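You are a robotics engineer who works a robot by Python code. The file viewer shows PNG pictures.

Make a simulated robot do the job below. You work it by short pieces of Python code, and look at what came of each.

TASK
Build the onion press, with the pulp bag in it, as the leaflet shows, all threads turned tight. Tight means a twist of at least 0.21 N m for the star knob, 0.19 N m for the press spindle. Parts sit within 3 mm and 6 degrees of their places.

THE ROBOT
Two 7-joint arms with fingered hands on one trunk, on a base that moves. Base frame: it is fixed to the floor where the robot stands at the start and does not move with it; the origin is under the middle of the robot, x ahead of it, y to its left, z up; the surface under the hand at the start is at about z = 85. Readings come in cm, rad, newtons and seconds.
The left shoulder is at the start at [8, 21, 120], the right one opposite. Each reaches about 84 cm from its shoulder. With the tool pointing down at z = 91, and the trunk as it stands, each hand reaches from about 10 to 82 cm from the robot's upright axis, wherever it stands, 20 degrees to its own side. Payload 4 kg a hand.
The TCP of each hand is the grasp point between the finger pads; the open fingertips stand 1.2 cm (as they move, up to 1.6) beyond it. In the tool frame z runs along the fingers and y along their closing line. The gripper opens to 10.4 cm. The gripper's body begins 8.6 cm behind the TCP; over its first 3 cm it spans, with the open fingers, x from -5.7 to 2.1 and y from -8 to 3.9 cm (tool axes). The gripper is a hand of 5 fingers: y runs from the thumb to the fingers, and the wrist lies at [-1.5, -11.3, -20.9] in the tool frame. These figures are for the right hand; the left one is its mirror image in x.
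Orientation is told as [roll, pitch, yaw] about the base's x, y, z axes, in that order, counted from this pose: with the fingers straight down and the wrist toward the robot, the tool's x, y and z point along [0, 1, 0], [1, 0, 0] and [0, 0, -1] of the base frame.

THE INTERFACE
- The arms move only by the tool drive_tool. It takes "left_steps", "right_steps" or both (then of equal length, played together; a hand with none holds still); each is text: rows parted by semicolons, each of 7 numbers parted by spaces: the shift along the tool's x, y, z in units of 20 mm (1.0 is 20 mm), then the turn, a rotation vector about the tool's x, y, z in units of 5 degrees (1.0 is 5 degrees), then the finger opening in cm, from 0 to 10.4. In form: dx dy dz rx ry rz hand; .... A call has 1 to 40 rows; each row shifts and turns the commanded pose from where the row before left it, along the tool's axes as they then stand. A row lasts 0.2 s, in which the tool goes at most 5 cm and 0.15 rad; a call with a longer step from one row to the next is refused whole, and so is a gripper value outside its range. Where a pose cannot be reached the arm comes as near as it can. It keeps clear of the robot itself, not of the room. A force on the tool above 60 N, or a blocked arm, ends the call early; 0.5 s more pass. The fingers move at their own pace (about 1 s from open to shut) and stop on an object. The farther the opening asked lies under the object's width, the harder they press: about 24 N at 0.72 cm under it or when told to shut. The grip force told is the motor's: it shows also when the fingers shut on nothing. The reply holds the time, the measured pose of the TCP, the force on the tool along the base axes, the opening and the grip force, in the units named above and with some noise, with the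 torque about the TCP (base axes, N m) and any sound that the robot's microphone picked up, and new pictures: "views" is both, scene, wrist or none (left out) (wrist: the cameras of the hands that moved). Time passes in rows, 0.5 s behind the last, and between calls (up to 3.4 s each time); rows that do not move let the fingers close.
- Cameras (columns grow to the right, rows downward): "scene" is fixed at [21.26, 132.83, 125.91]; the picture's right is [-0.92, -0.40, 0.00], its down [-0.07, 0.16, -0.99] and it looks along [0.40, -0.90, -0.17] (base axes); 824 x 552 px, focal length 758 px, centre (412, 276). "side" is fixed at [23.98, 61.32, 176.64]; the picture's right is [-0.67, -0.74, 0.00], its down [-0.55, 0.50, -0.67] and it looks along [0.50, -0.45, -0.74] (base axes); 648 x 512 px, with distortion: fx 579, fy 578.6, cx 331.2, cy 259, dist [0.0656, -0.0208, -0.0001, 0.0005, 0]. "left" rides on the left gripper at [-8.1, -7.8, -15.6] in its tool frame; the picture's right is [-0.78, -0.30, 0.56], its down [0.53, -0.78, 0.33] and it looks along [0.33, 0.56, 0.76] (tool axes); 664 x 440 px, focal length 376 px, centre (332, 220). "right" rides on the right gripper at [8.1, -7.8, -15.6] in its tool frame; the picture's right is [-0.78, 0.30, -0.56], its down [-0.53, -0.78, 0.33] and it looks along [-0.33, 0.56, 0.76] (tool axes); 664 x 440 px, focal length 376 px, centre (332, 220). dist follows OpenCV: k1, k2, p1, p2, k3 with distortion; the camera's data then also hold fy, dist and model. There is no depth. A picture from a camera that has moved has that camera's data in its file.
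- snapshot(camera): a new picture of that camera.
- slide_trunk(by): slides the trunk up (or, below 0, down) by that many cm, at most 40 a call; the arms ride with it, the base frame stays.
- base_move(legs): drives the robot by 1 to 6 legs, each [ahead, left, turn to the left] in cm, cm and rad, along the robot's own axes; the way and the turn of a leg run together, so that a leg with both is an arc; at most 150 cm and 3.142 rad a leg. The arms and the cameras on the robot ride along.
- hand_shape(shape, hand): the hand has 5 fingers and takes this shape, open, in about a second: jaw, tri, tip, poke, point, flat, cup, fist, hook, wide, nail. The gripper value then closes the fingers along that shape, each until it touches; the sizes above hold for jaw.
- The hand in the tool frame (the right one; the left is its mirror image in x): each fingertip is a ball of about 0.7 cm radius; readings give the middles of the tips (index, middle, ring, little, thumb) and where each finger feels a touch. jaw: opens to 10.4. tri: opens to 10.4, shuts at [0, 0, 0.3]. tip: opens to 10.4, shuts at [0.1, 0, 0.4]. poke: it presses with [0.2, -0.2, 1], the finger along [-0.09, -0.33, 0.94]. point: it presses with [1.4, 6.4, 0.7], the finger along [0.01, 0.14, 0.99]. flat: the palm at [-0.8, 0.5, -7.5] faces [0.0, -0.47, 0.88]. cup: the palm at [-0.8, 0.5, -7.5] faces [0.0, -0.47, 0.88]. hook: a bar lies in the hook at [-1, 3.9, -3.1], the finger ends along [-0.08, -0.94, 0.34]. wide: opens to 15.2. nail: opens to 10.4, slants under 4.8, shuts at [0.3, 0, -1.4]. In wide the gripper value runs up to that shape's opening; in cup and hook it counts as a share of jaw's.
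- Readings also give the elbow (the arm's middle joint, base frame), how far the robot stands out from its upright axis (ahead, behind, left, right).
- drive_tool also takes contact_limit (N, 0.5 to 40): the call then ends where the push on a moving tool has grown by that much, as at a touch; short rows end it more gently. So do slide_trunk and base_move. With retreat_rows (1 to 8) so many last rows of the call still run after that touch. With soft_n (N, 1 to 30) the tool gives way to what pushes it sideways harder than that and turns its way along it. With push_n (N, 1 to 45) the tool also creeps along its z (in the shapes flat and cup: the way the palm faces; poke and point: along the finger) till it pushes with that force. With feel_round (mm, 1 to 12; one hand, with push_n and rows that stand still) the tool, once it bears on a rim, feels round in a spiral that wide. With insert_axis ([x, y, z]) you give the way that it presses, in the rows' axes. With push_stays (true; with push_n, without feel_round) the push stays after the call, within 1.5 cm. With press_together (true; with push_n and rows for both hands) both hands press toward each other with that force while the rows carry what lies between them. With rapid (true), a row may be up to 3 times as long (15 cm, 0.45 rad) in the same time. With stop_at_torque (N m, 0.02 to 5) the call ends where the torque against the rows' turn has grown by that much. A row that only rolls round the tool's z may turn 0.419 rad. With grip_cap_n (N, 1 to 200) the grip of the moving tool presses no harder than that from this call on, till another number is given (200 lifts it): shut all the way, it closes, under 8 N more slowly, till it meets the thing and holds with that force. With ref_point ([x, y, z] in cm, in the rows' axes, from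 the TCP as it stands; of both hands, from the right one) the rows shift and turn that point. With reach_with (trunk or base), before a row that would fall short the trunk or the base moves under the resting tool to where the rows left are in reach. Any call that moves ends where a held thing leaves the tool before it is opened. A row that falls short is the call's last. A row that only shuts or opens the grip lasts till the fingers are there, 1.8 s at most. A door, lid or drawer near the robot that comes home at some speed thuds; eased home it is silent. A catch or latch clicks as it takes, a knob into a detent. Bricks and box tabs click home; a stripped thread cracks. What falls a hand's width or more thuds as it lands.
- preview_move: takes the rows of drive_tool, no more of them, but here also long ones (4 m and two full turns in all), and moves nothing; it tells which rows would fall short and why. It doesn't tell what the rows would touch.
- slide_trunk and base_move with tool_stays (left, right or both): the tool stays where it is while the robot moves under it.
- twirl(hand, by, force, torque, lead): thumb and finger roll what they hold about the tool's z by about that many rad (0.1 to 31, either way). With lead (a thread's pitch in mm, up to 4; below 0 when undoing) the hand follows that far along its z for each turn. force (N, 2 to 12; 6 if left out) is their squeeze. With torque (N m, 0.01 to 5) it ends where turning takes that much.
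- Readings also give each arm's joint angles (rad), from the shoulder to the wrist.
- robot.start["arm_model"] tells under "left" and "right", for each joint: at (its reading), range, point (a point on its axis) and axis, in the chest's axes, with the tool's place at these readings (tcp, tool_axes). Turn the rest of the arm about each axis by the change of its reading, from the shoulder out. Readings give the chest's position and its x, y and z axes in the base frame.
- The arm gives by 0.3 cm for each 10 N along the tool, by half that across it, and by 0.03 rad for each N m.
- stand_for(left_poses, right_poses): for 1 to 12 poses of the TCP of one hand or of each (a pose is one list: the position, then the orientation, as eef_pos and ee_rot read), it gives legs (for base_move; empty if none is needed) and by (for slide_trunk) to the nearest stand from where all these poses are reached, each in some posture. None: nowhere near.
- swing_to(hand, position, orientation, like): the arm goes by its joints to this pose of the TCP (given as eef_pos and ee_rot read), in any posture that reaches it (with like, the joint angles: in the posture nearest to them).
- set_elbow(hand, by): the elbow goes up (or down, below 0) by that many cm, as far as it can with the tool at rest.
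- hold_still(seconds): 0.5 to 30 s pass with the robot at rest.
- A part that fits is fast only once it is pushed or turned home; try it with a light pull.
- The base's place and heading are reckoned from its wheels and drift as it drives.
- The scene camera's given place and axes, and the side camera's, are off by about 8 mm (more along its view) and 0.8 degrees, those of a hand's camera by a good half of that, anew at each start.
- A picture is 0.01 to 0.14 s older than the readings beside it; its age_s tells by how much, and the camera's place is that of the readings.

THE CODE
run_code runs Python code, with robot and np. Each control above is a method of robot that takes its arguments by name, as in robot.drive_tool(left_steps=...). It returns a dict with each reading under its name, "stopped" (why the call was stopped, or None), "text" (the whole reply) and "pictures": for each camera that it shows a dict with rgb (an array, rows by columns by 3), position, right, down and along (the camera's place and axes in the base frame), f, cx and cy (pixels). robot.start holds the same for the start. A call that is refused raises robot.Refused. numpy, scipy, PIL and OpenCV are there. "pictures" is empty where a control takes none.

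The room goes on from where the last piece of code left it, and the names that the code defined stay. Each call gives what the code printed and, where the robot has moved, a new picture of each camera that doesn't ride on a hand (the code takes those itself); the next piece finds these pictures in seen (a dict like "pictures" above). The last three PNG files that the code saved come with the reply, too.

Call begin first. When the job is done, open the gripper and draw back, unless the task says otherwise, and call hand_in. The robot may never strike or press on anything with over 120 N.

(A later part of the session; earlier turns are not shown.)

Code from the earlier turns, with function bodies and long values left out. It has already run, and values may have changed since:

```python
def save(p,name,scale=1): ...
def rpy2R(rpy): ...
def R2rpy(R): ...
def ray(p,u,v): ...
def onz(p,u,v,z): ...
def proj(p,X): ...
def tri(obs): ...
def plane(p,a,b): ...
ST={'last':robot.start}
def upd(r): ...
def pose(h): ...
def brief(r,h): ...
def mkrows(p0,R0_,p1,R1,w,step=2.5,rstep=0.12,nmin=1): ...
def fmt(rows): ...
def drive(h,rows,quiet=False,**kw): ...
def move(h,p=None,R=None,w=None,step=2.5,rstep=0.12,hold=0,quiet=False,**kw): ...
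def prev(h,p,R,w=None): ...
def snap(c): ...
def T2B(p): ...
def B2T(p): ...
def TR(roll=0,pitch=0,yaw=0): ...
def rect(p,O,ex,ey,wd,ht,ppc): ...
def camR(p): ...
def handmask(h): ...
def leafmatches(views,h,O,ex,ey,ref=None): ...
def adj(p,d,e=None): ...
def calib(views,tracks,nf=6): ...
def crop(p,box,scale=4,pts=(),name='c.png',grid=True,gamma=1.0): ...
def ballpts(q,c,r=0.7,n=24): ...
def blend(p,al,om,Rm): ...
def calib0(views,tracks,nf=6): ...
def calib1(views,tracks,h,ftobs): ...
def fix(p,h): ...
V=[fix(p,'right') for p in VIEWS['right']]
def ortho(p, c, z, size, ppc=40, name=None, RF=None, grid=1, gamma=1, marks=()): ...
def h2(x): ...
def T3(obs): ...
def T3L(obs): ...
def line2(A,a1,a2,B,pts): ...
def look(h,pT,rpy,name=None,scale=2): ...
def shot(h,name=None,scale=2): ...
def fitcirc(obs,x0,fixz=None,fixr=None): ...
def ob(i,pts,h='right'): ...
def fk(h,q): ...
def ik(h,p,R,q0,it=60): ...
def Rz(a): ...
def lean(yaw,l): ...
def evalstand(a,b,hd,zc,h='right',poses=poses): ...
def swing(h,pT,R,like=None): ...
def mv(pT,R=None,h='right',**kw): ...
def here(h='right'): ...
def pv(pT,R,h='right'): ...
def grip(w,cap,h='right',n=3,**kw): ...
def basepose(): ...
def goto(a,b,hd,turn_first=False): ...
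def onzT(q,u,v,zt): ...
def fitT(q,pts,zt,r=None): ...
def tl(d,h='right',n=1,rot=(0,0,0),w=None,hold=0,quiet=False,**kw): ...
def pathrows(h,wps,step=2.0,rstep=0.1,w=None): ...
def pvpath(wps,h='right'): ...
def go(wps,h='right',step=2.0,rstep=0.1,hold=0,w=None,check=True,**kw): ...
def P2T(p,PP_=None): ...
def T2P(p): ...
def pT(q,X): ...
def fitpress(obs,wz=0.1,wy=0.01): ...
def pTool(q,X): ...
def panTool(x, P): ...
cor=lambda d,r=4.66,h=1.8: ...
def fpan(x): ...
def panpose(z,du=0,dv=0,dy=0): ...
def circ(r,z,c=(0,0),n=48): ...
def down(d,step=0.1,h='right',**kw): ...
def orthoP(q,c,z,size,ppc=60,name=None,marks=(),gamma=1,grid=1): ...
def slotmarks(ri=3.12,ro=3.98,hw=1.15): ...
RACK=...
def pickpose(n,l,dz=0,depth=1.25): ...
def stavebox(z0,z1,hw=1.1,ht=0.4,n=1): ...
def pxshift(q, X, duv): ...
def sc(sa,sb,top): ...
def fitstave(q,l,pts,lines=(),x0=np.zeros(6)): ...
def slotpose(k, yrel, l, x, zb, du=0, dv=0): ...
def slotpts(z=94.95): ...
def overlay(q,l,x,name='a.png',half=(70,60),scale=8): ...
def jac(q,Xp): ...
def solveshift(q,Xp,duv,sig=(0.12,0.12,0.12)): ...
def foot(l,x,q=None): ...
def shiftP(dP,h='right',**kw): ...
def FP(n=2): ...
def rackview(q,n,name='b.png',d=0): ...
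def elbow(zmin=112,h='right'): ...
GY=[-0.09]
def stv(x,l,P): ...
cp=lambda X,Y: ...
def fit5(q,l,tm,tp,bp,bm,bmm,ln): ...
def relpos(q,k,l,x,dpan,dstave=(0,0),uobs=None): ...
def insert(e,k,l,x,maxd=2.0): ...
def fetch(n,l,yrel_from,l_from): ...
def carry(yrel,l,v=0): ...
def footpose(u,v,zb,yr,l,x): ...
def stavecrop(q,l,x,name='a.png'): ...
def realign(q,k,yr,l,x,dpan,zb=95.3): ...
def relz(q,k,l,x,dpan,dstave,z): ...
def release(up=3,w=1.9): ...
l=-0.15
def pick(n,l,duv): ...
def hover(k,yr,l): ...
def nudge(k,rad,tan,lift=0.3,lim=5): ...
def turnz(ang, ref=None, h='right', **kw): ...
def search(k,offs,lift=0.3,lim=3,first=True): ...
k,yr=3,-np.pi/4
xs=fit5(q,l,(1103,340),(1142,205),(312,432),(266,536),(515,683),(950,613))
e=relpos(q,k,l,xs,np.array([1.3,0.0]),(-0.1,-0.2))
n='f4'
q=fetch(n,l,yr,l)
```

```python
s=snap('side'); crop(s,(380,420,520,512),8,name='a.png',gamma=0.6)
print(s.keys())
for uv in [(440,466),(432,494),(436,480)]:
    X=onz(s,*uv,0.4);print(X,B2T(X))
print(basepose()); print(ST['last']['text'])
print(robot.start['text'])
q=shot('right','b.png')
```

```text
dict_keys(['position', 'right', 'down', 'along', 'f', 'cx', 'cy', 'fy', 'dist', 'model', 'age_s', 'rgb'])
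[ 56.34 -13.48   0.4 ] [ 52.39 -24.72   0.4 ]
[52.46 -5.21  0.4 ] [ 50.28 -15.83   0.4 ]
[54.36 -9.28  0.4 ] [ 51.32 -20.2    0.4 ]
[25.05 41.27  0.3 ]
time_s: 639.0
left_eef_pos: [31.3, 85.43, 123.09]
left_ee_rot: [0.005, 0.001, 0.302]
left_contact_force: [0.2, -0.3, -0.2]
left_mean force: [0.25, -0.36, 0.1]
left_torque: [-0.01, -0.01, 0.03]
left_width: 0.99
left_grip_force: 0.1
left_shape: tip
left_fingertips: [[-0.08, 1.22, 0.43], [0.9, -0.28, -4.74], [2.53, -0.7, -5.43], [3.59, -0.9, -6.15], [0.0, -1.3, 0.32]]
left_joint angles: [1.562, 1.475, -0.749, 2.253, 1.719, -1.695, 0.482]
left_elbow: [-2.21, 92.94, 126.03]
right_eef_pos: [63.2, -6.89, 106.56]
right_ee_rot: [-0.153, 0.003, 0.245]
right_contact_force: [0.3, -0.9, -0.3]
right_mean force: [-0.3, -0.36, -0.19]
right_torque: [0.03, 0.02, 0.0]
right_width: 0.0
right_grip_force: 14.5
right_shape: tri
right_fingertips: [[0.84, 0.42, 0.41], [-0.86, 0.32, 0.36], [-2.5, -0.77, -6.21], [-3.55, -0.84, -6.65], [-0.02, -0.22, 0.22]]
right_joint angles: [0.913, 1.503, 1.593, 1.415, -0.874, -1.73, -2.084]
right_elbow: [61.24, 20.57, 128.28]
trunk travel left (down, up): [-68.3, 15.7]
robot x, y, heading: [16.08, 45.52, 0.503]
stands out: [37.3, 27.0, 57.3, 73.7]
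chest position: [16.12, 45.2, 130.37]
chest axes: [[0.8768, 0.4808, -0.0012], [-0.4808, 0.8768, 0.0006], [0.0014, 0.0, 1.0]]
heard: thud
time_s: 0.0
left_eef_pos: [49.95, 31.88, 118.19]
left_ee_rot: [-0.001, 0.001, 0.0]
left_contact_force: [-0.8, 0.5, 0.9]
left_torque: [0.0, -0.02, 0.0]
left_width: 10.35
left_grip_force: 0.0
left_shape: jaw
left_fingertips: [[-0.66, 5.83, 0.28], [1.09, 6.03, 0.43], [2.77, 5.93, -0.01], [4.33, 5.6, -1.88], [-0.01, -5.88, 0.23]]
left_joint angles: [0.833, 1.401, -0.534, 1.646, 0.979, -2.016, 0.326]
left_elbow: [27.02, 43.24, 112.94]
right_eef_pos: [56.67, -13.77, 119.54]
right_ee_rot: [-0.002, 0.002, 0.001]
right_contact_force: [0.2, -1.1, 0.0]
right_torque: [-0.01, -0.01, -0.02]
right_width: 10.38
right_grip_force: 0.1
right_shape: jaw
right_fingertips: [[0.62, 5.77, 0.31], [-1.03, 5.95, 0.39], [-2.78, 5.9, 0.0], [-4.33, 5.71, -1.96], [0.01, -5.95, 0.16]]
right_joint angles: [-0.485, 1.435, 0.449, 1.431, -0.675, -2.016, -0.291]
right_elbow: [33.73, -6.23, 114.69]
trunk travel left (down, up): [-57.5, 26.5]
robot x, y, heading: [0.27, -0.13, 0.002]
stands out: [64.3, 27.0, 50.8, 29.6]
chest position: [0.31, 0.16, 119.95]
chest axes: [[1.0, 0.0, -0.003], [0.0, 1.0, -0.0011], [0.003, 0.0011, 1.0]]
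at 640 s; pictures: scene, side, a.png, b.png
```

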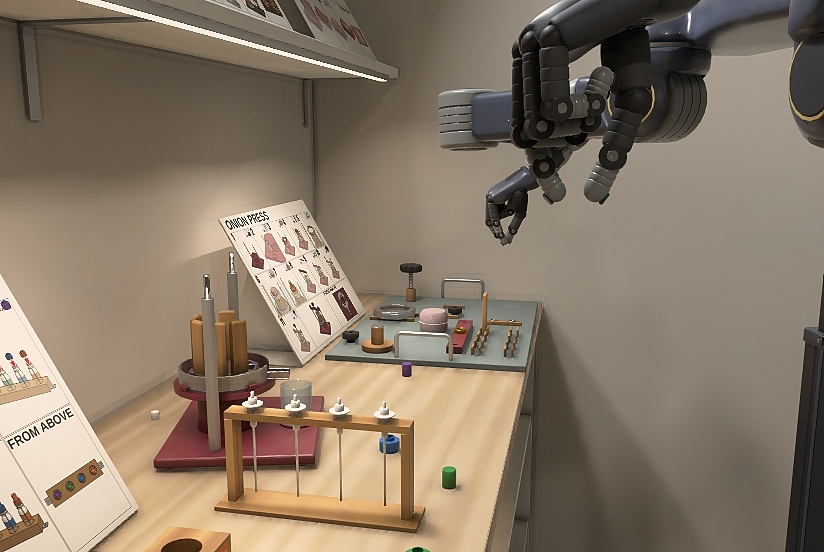

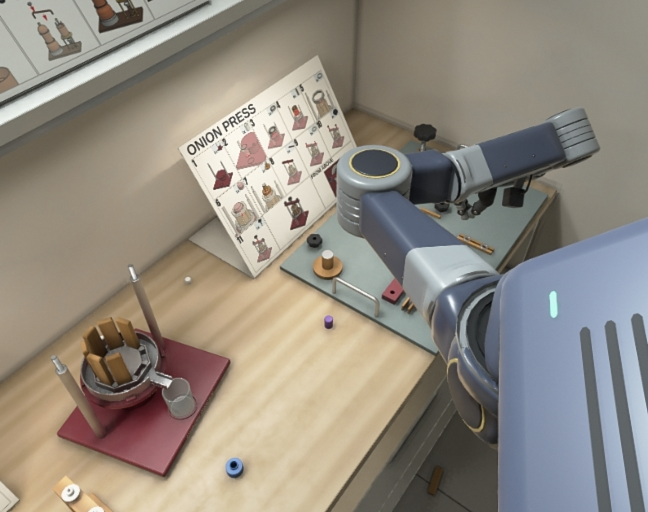

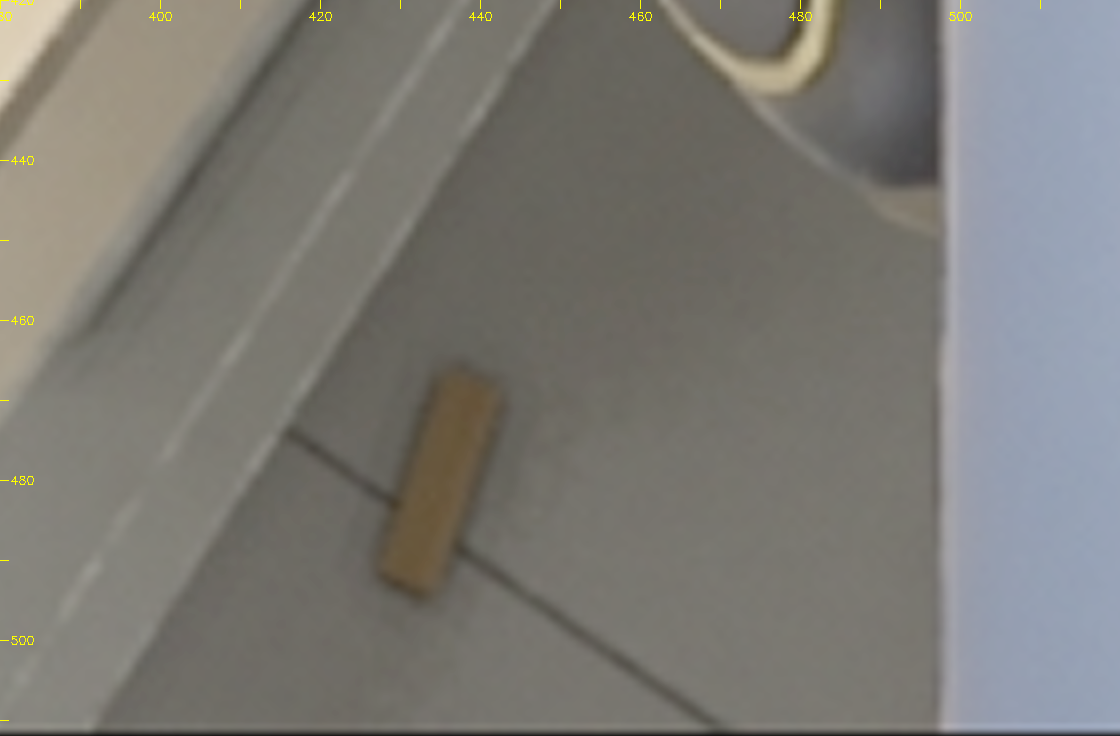

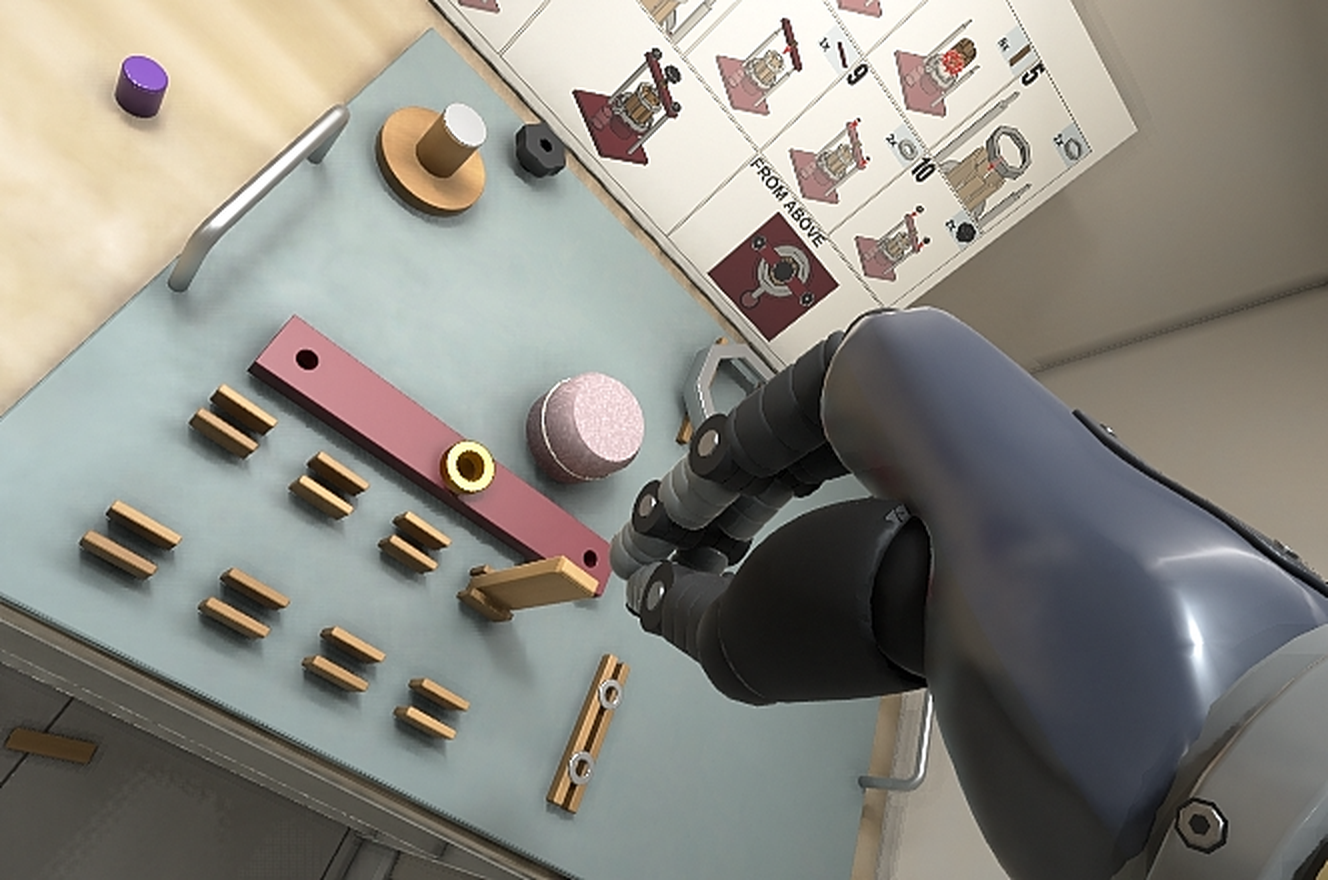

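```python
n='b4'
go([pickpose(n,l,10),pickpose(n,l,3)],w=2.6,hold=1)
q=shot('right');rackview(q,n)
```

```text
every row is in reach
right pos [68.53 -9.78 96.63] rot [-0.145, -0.003, 0.213] F [0.6, 0.1, 1.1] T [0.01, 0.01, -0.01] w 2.68 g 0.1 stop None
   > right joints allow a turn about the tool's z of: [1.571, -1.047]
origin 196 224
at 642 s; pictures: scene, side, b.png
```

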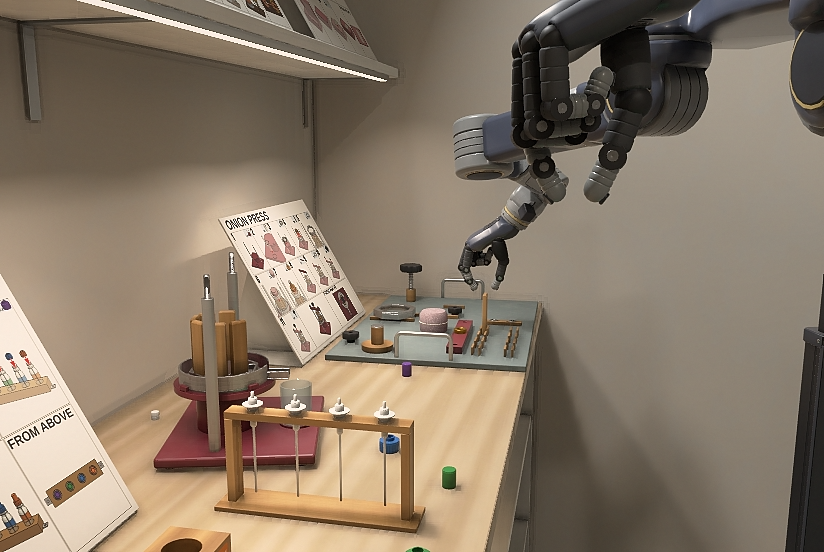

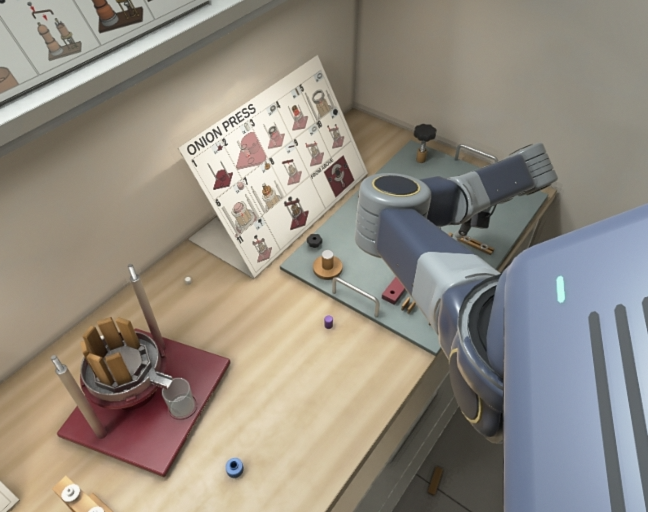

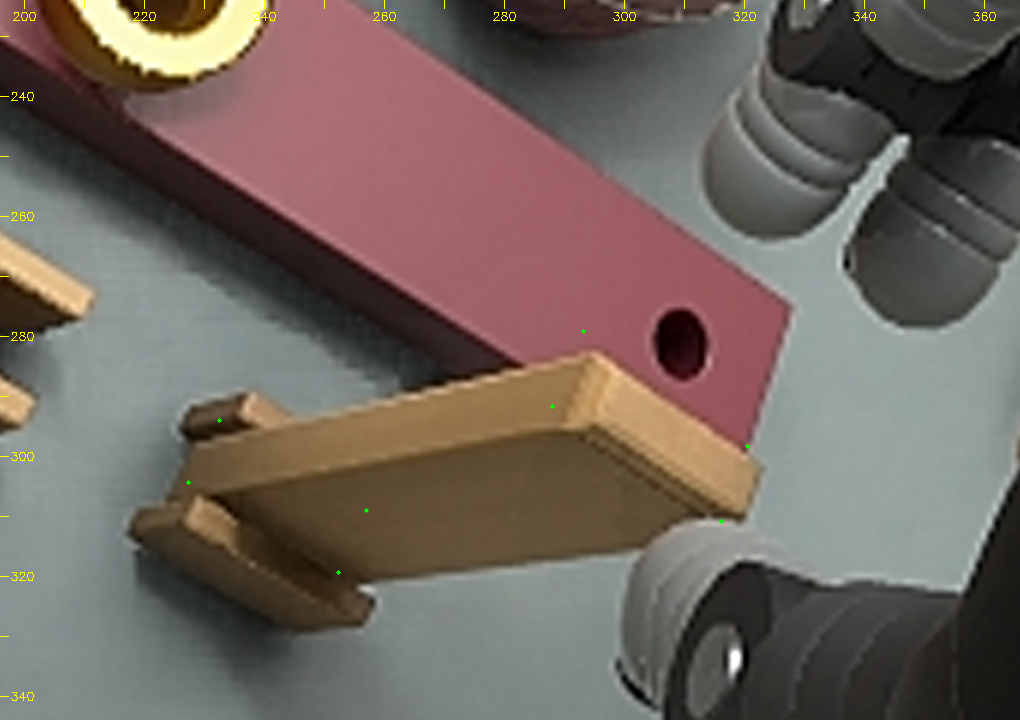

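```python
def pick2(n,l,duv,bias=0.0):
    d=pxshift(V[-1],RACK[n],duv);p,R=pickpose(n,l)
    r=go([(p+d+[0,bias,0],R)],step=0.4,contact_limit=3,hold=1,quiet=True,check=False)
    if r['stopped']: raise RuntimeError('touch')
    GY[0]=-0.03
    q=shot('right');stavecrop(q,l,np.zeros(6),'a.png')
    r=grip(0,8,quiet=True);print(r['right_touch'])
    q=shot('right');stavecrop(q,l,np.zeros(6),'b.png');print(ST['last']['right_touch']);return q
q=pick2(n,l,(1.5,3.7),-0.03)
```

```text
[[0.89, 0.06, 0.48], [-0.87, 0.01, 0.4], None, None, [-0.02, -0.71, 0.29]]
[[0.85, 0.11, 0.49], [-0.9, 0.13, 0.39], None, None, [0.02, -0.72, 0.33]]
at 647 s; pictures: scene, side, a.png, b.png
```

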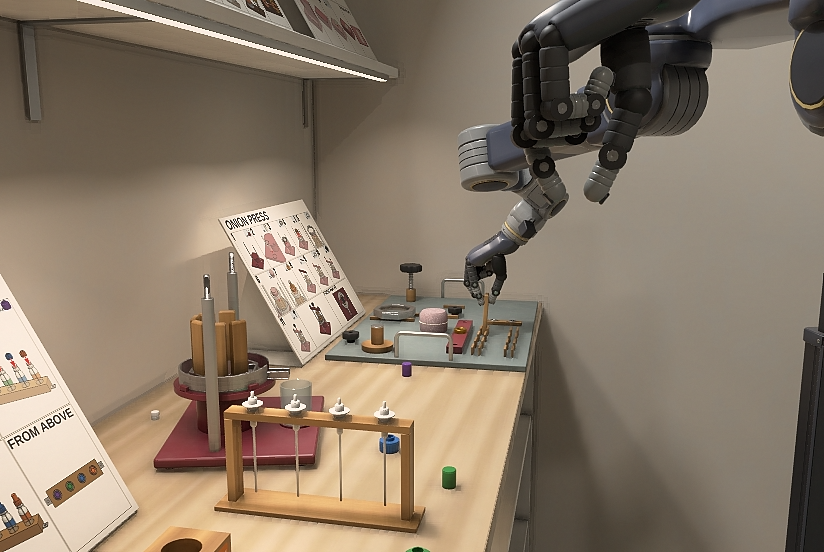

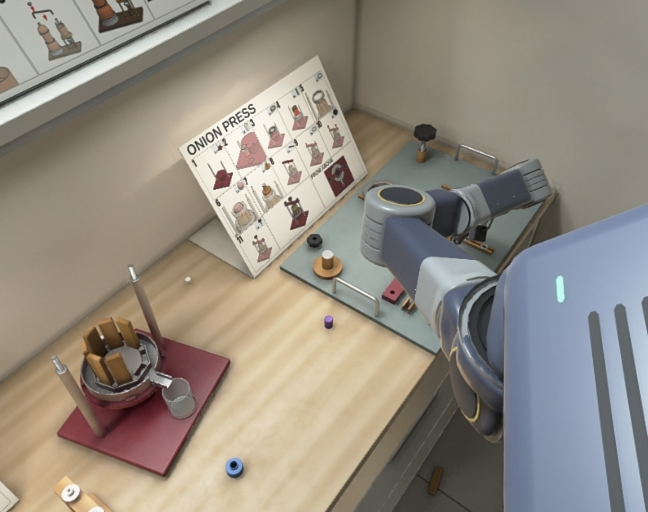

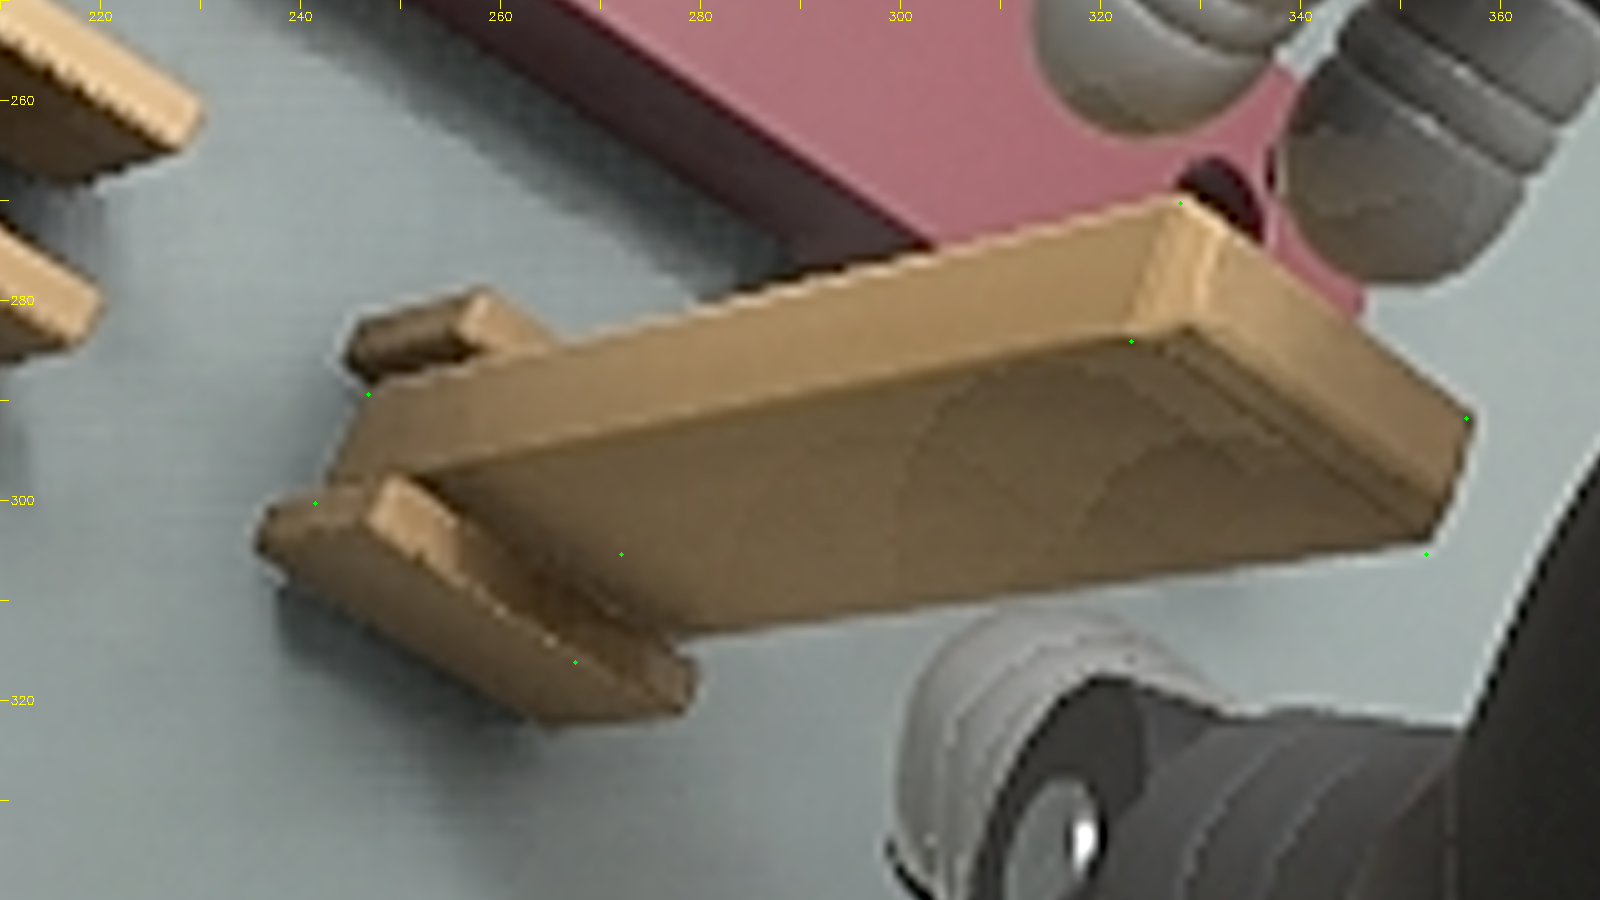

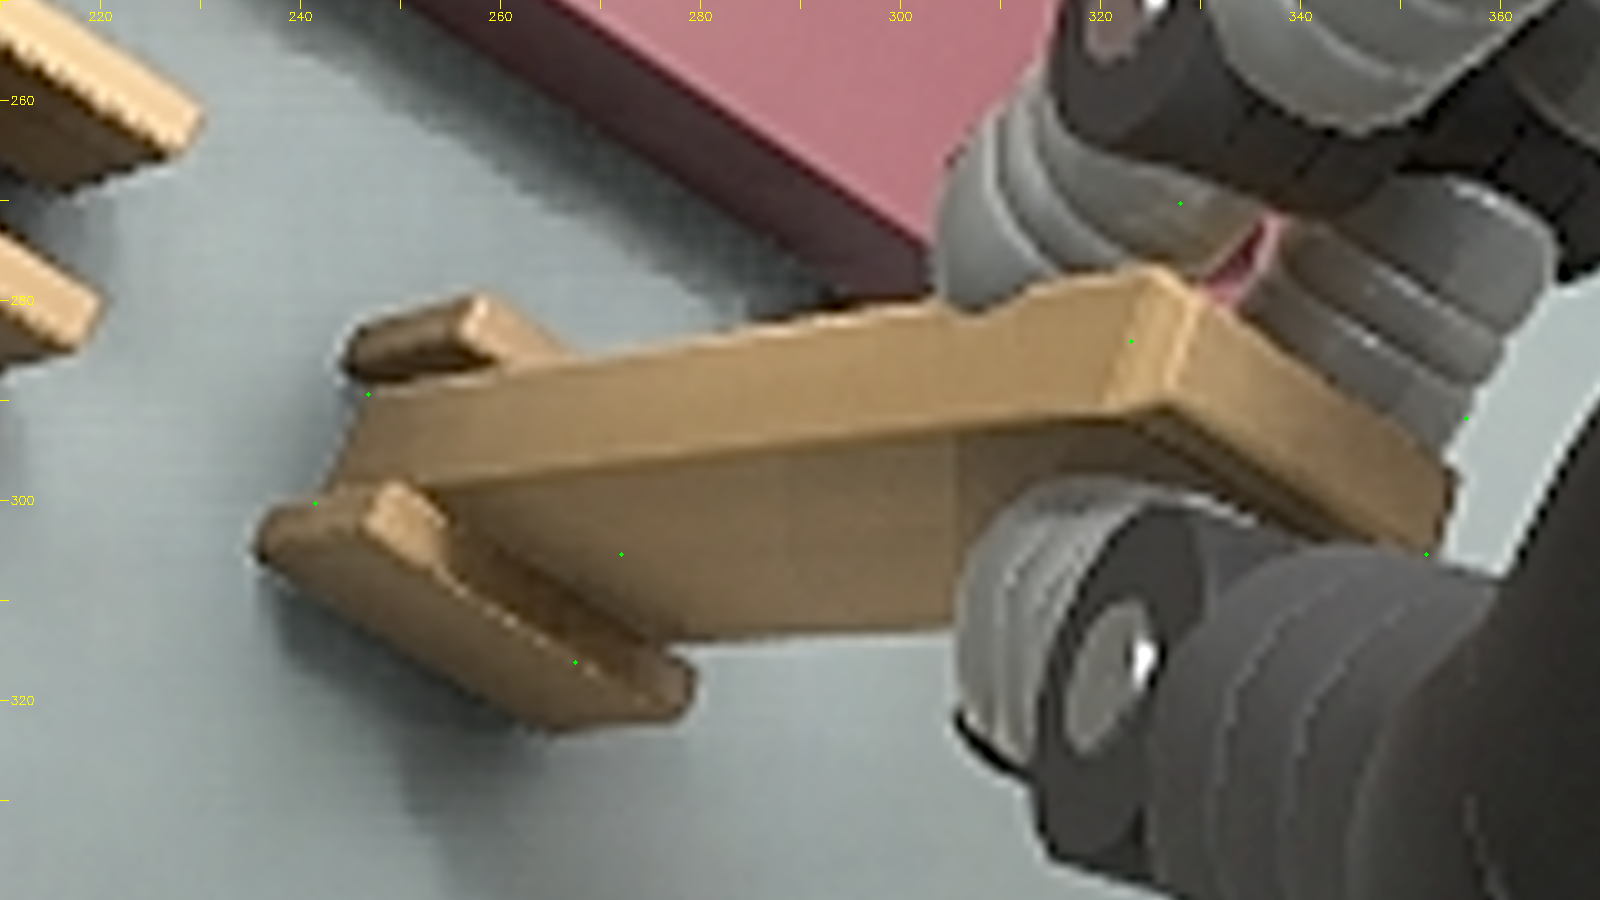

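```python
r=grip(0,12,quiet=True);print(r['right_touch'])
r=down(-2.0,step=0.4,quiet=True);print(r['right_touch'])
r=upd(robot.hold_still(seconds=2));print(r['right_touch'],r['right_fingertips'])
q=shot('right');stavecrop(q,l,np.zeros(6),'b.png')
```

```text
[[0.78, 0.11, 0.52], [-0.95, 0.08, 0.4], None, None, [-0.08, -0.74, 0.2]]
[[0.77, 0.09, 0.35], [-0.93, 0.14, 0.4], None, None, [-0.05, -0.76, 0.31]]
[[0.81, 0.02, 0.39], [-0.91, 0.19, 0.41], None, None, [-0.13, -0.7, 0.25]] [[0.93, 0.48, 0.48], [-0.79, 0.66, 0.38], [-2.48, -0.36, -6.66], [-3.66, -0.51, -7.1], [-0.13, -1.16, 0.36]]
at 652 s; pictures: scene, side, b.png
```

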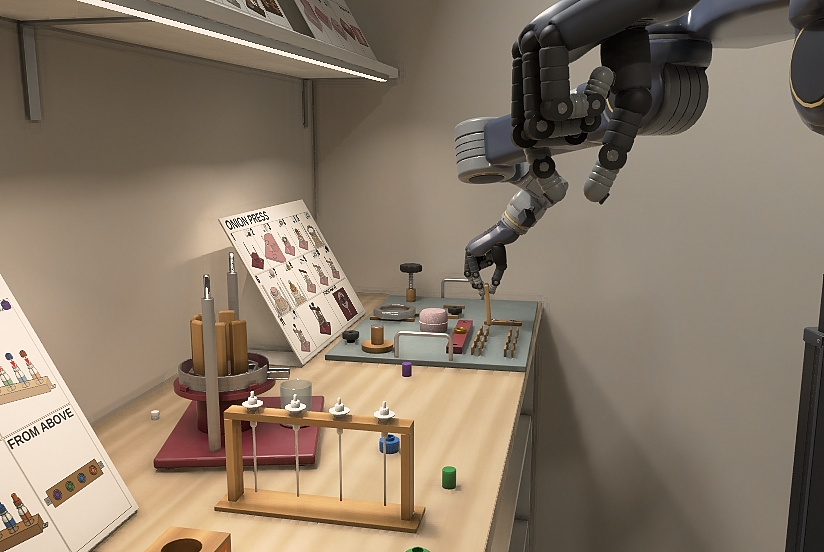

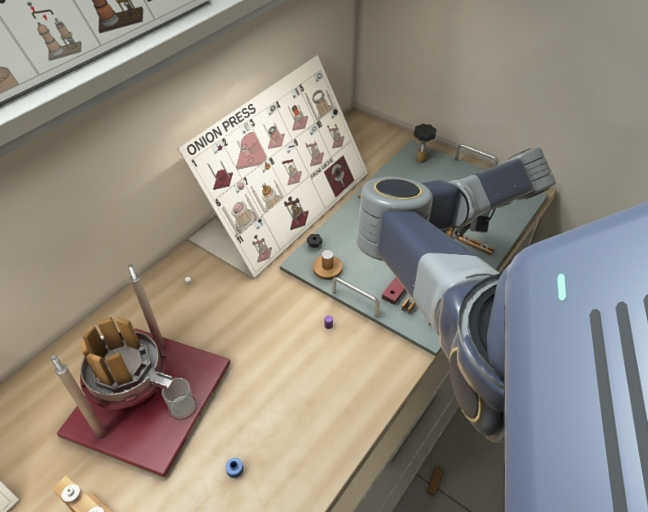

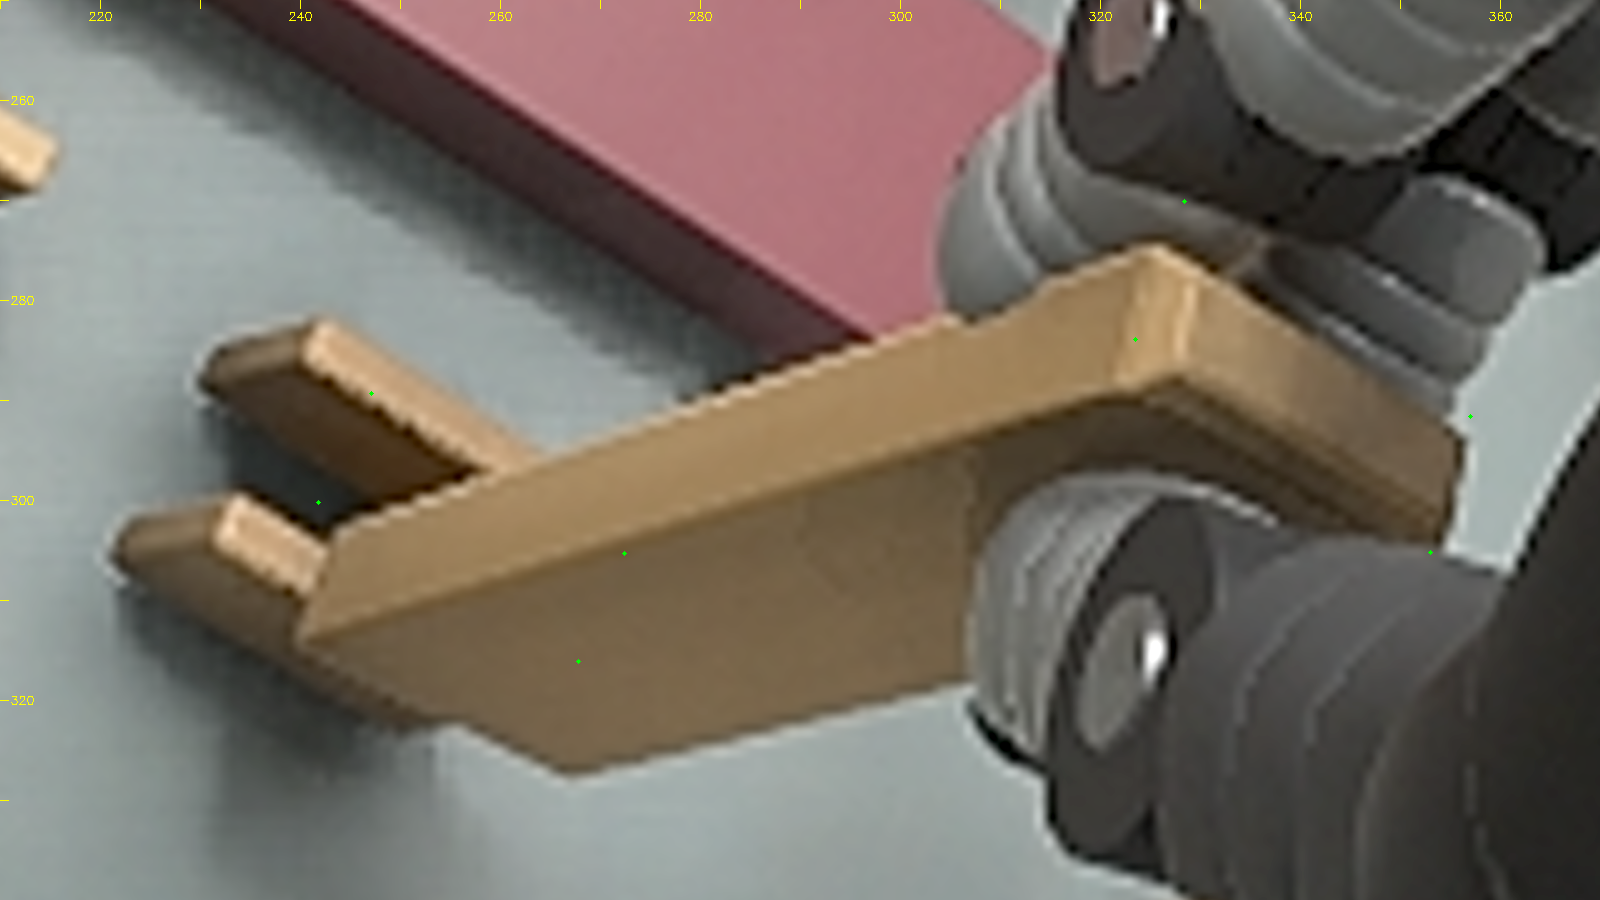

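```python
for i in range(4):
    r=upd(robot.hold_still(seconds=2));print(r['right_touch'],r['right_fingertips'][:2],r['right_fingertips'][4])
q=shot('right');stavecrop(q,l,np.zeros(6),'b.png')
```

```text
[[0.78, -0.03, 0.42], [-0.88, 0.09, 0.37], None, None, [-0.04, -0.62, 0.28]] [[0.93, 0.48, 0.48], [-0.79, 0.66, 0.38]] [-0.13, -1.16, 0.36]
[[0.84, 0.17, 0.34], [-0.88, 0.2, 0.37], None, None, [-0.06, -0.75, 0.31]] [[0.92, 0.58, 0.38], [-0.89, 0.65, 0.26]] [-0.13, -1.16, 0.36]
[[0.89, 0.13, 0.38], [-0.94, 0.27, 0.31], None, None, [-0.08, -0.62, 0.23]] [[0.92, 0.58, 0.38], [-1.01, 0.75, 0.45]] [-0.08, -1.11, 0.17]
[[0.7, 0.09, 0.34], [-0.87, 0.21, 0.45], None, None, [-0.01, -0.59, 0.29]] [[0.92, 0.58, 0.38], [-0.97, 0.66, 0.38]] [-0.1, -1.22, 0.22]
at 661 s; pictures: scene, side, b.png
```

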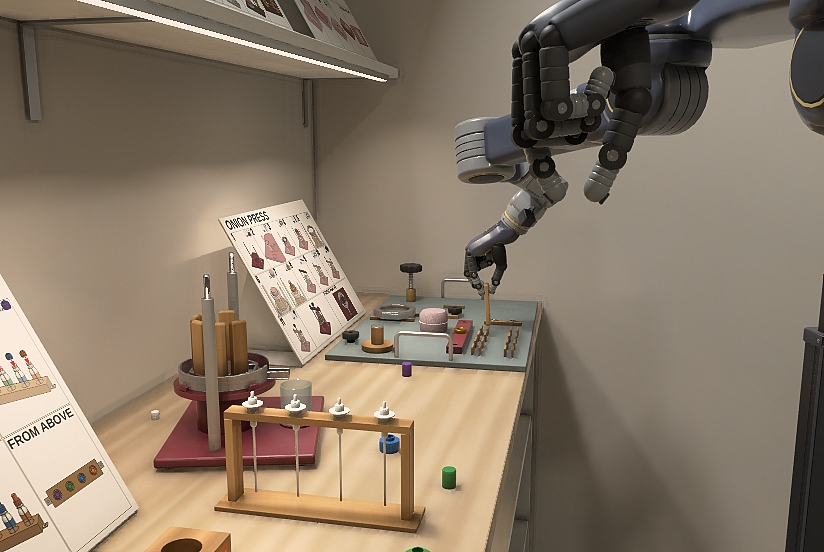

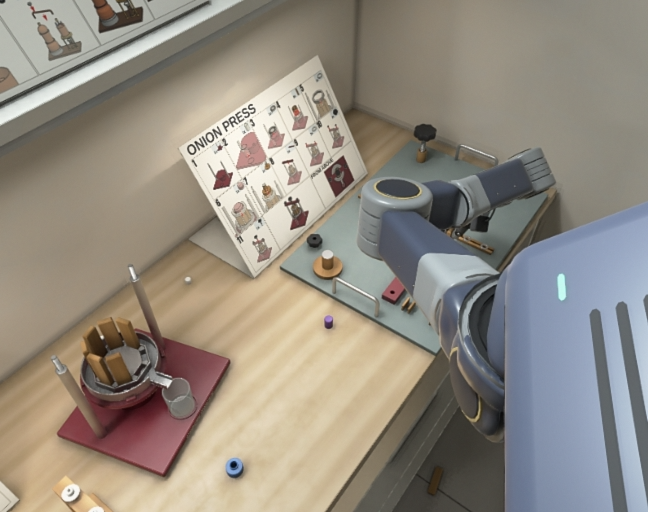

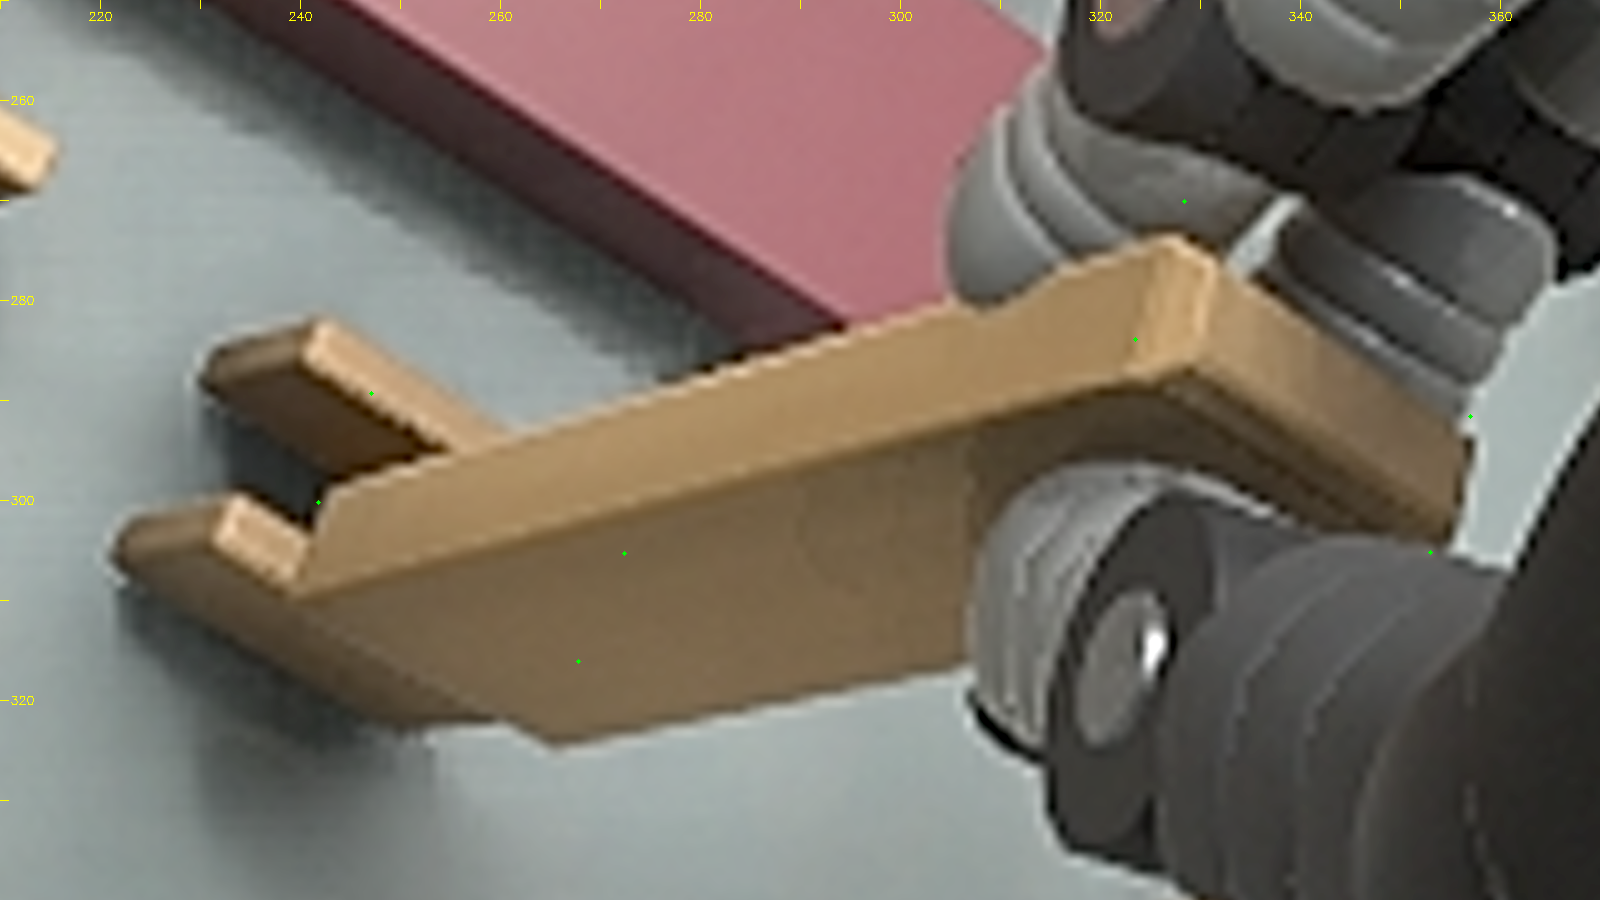

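```python
r=down(-9,step=1.0); elbow(110); k,yr=5,np.pi/4; q0,q=hover(k,yr,l); print(ST['last']['right_touch'],GY)
```

```text
right pos [ 68.5  -10.03 104.77] rot [-0.153, 0.007, 0.214] F [-0.3, -0.2, -0.1] T [0.01, 0.01, -0.03] w 0.11 g 11.7 stop None
   > right_touch: [[0.93, 0.01, 0.48], [-1.01, 0.12, 0.47], -, -, [0.0, -0.68, 0.34]]
   > right joints allow a turn about the tool's z of: [1.571, -1.222]
joints [0.97, 1.475, 1.621, 1.155, -0.846, -1.546, -1.932] elbow [ 63.3    6.27 128.05]
every row is in reach
joints [-0.501, 1.545, 1.672, 1.703, -0.881, -1.613, -2.039] elbow [ 58.18  45.96 131.1 ]
every row is in reach
right pos [ 84.12  49.1  103.4 ] rot [-0.152, 0.003, 1.27] F [0.5, 0.2, -0.6] T [0.0, 0.02, -0.05] w 0.19 g 11.3 stop None
   > right_touch: [[0.8, -0.03, 0.44], [-0.92, 0.1, 0.41], -, -, [-0.05, -0.71, 0.35]]
   > right joints allow a turn about the tool's z of: [1.222, -1.222]
origin 184 236
[[0.87, 0.07, 0.38], [-0.92, 0.16, 0.34], None, None, [-0.01, -0.71, 0.31]] [-0.2975]
at 679 s; pictures: scene, side, c.png, a.png, b.png
```

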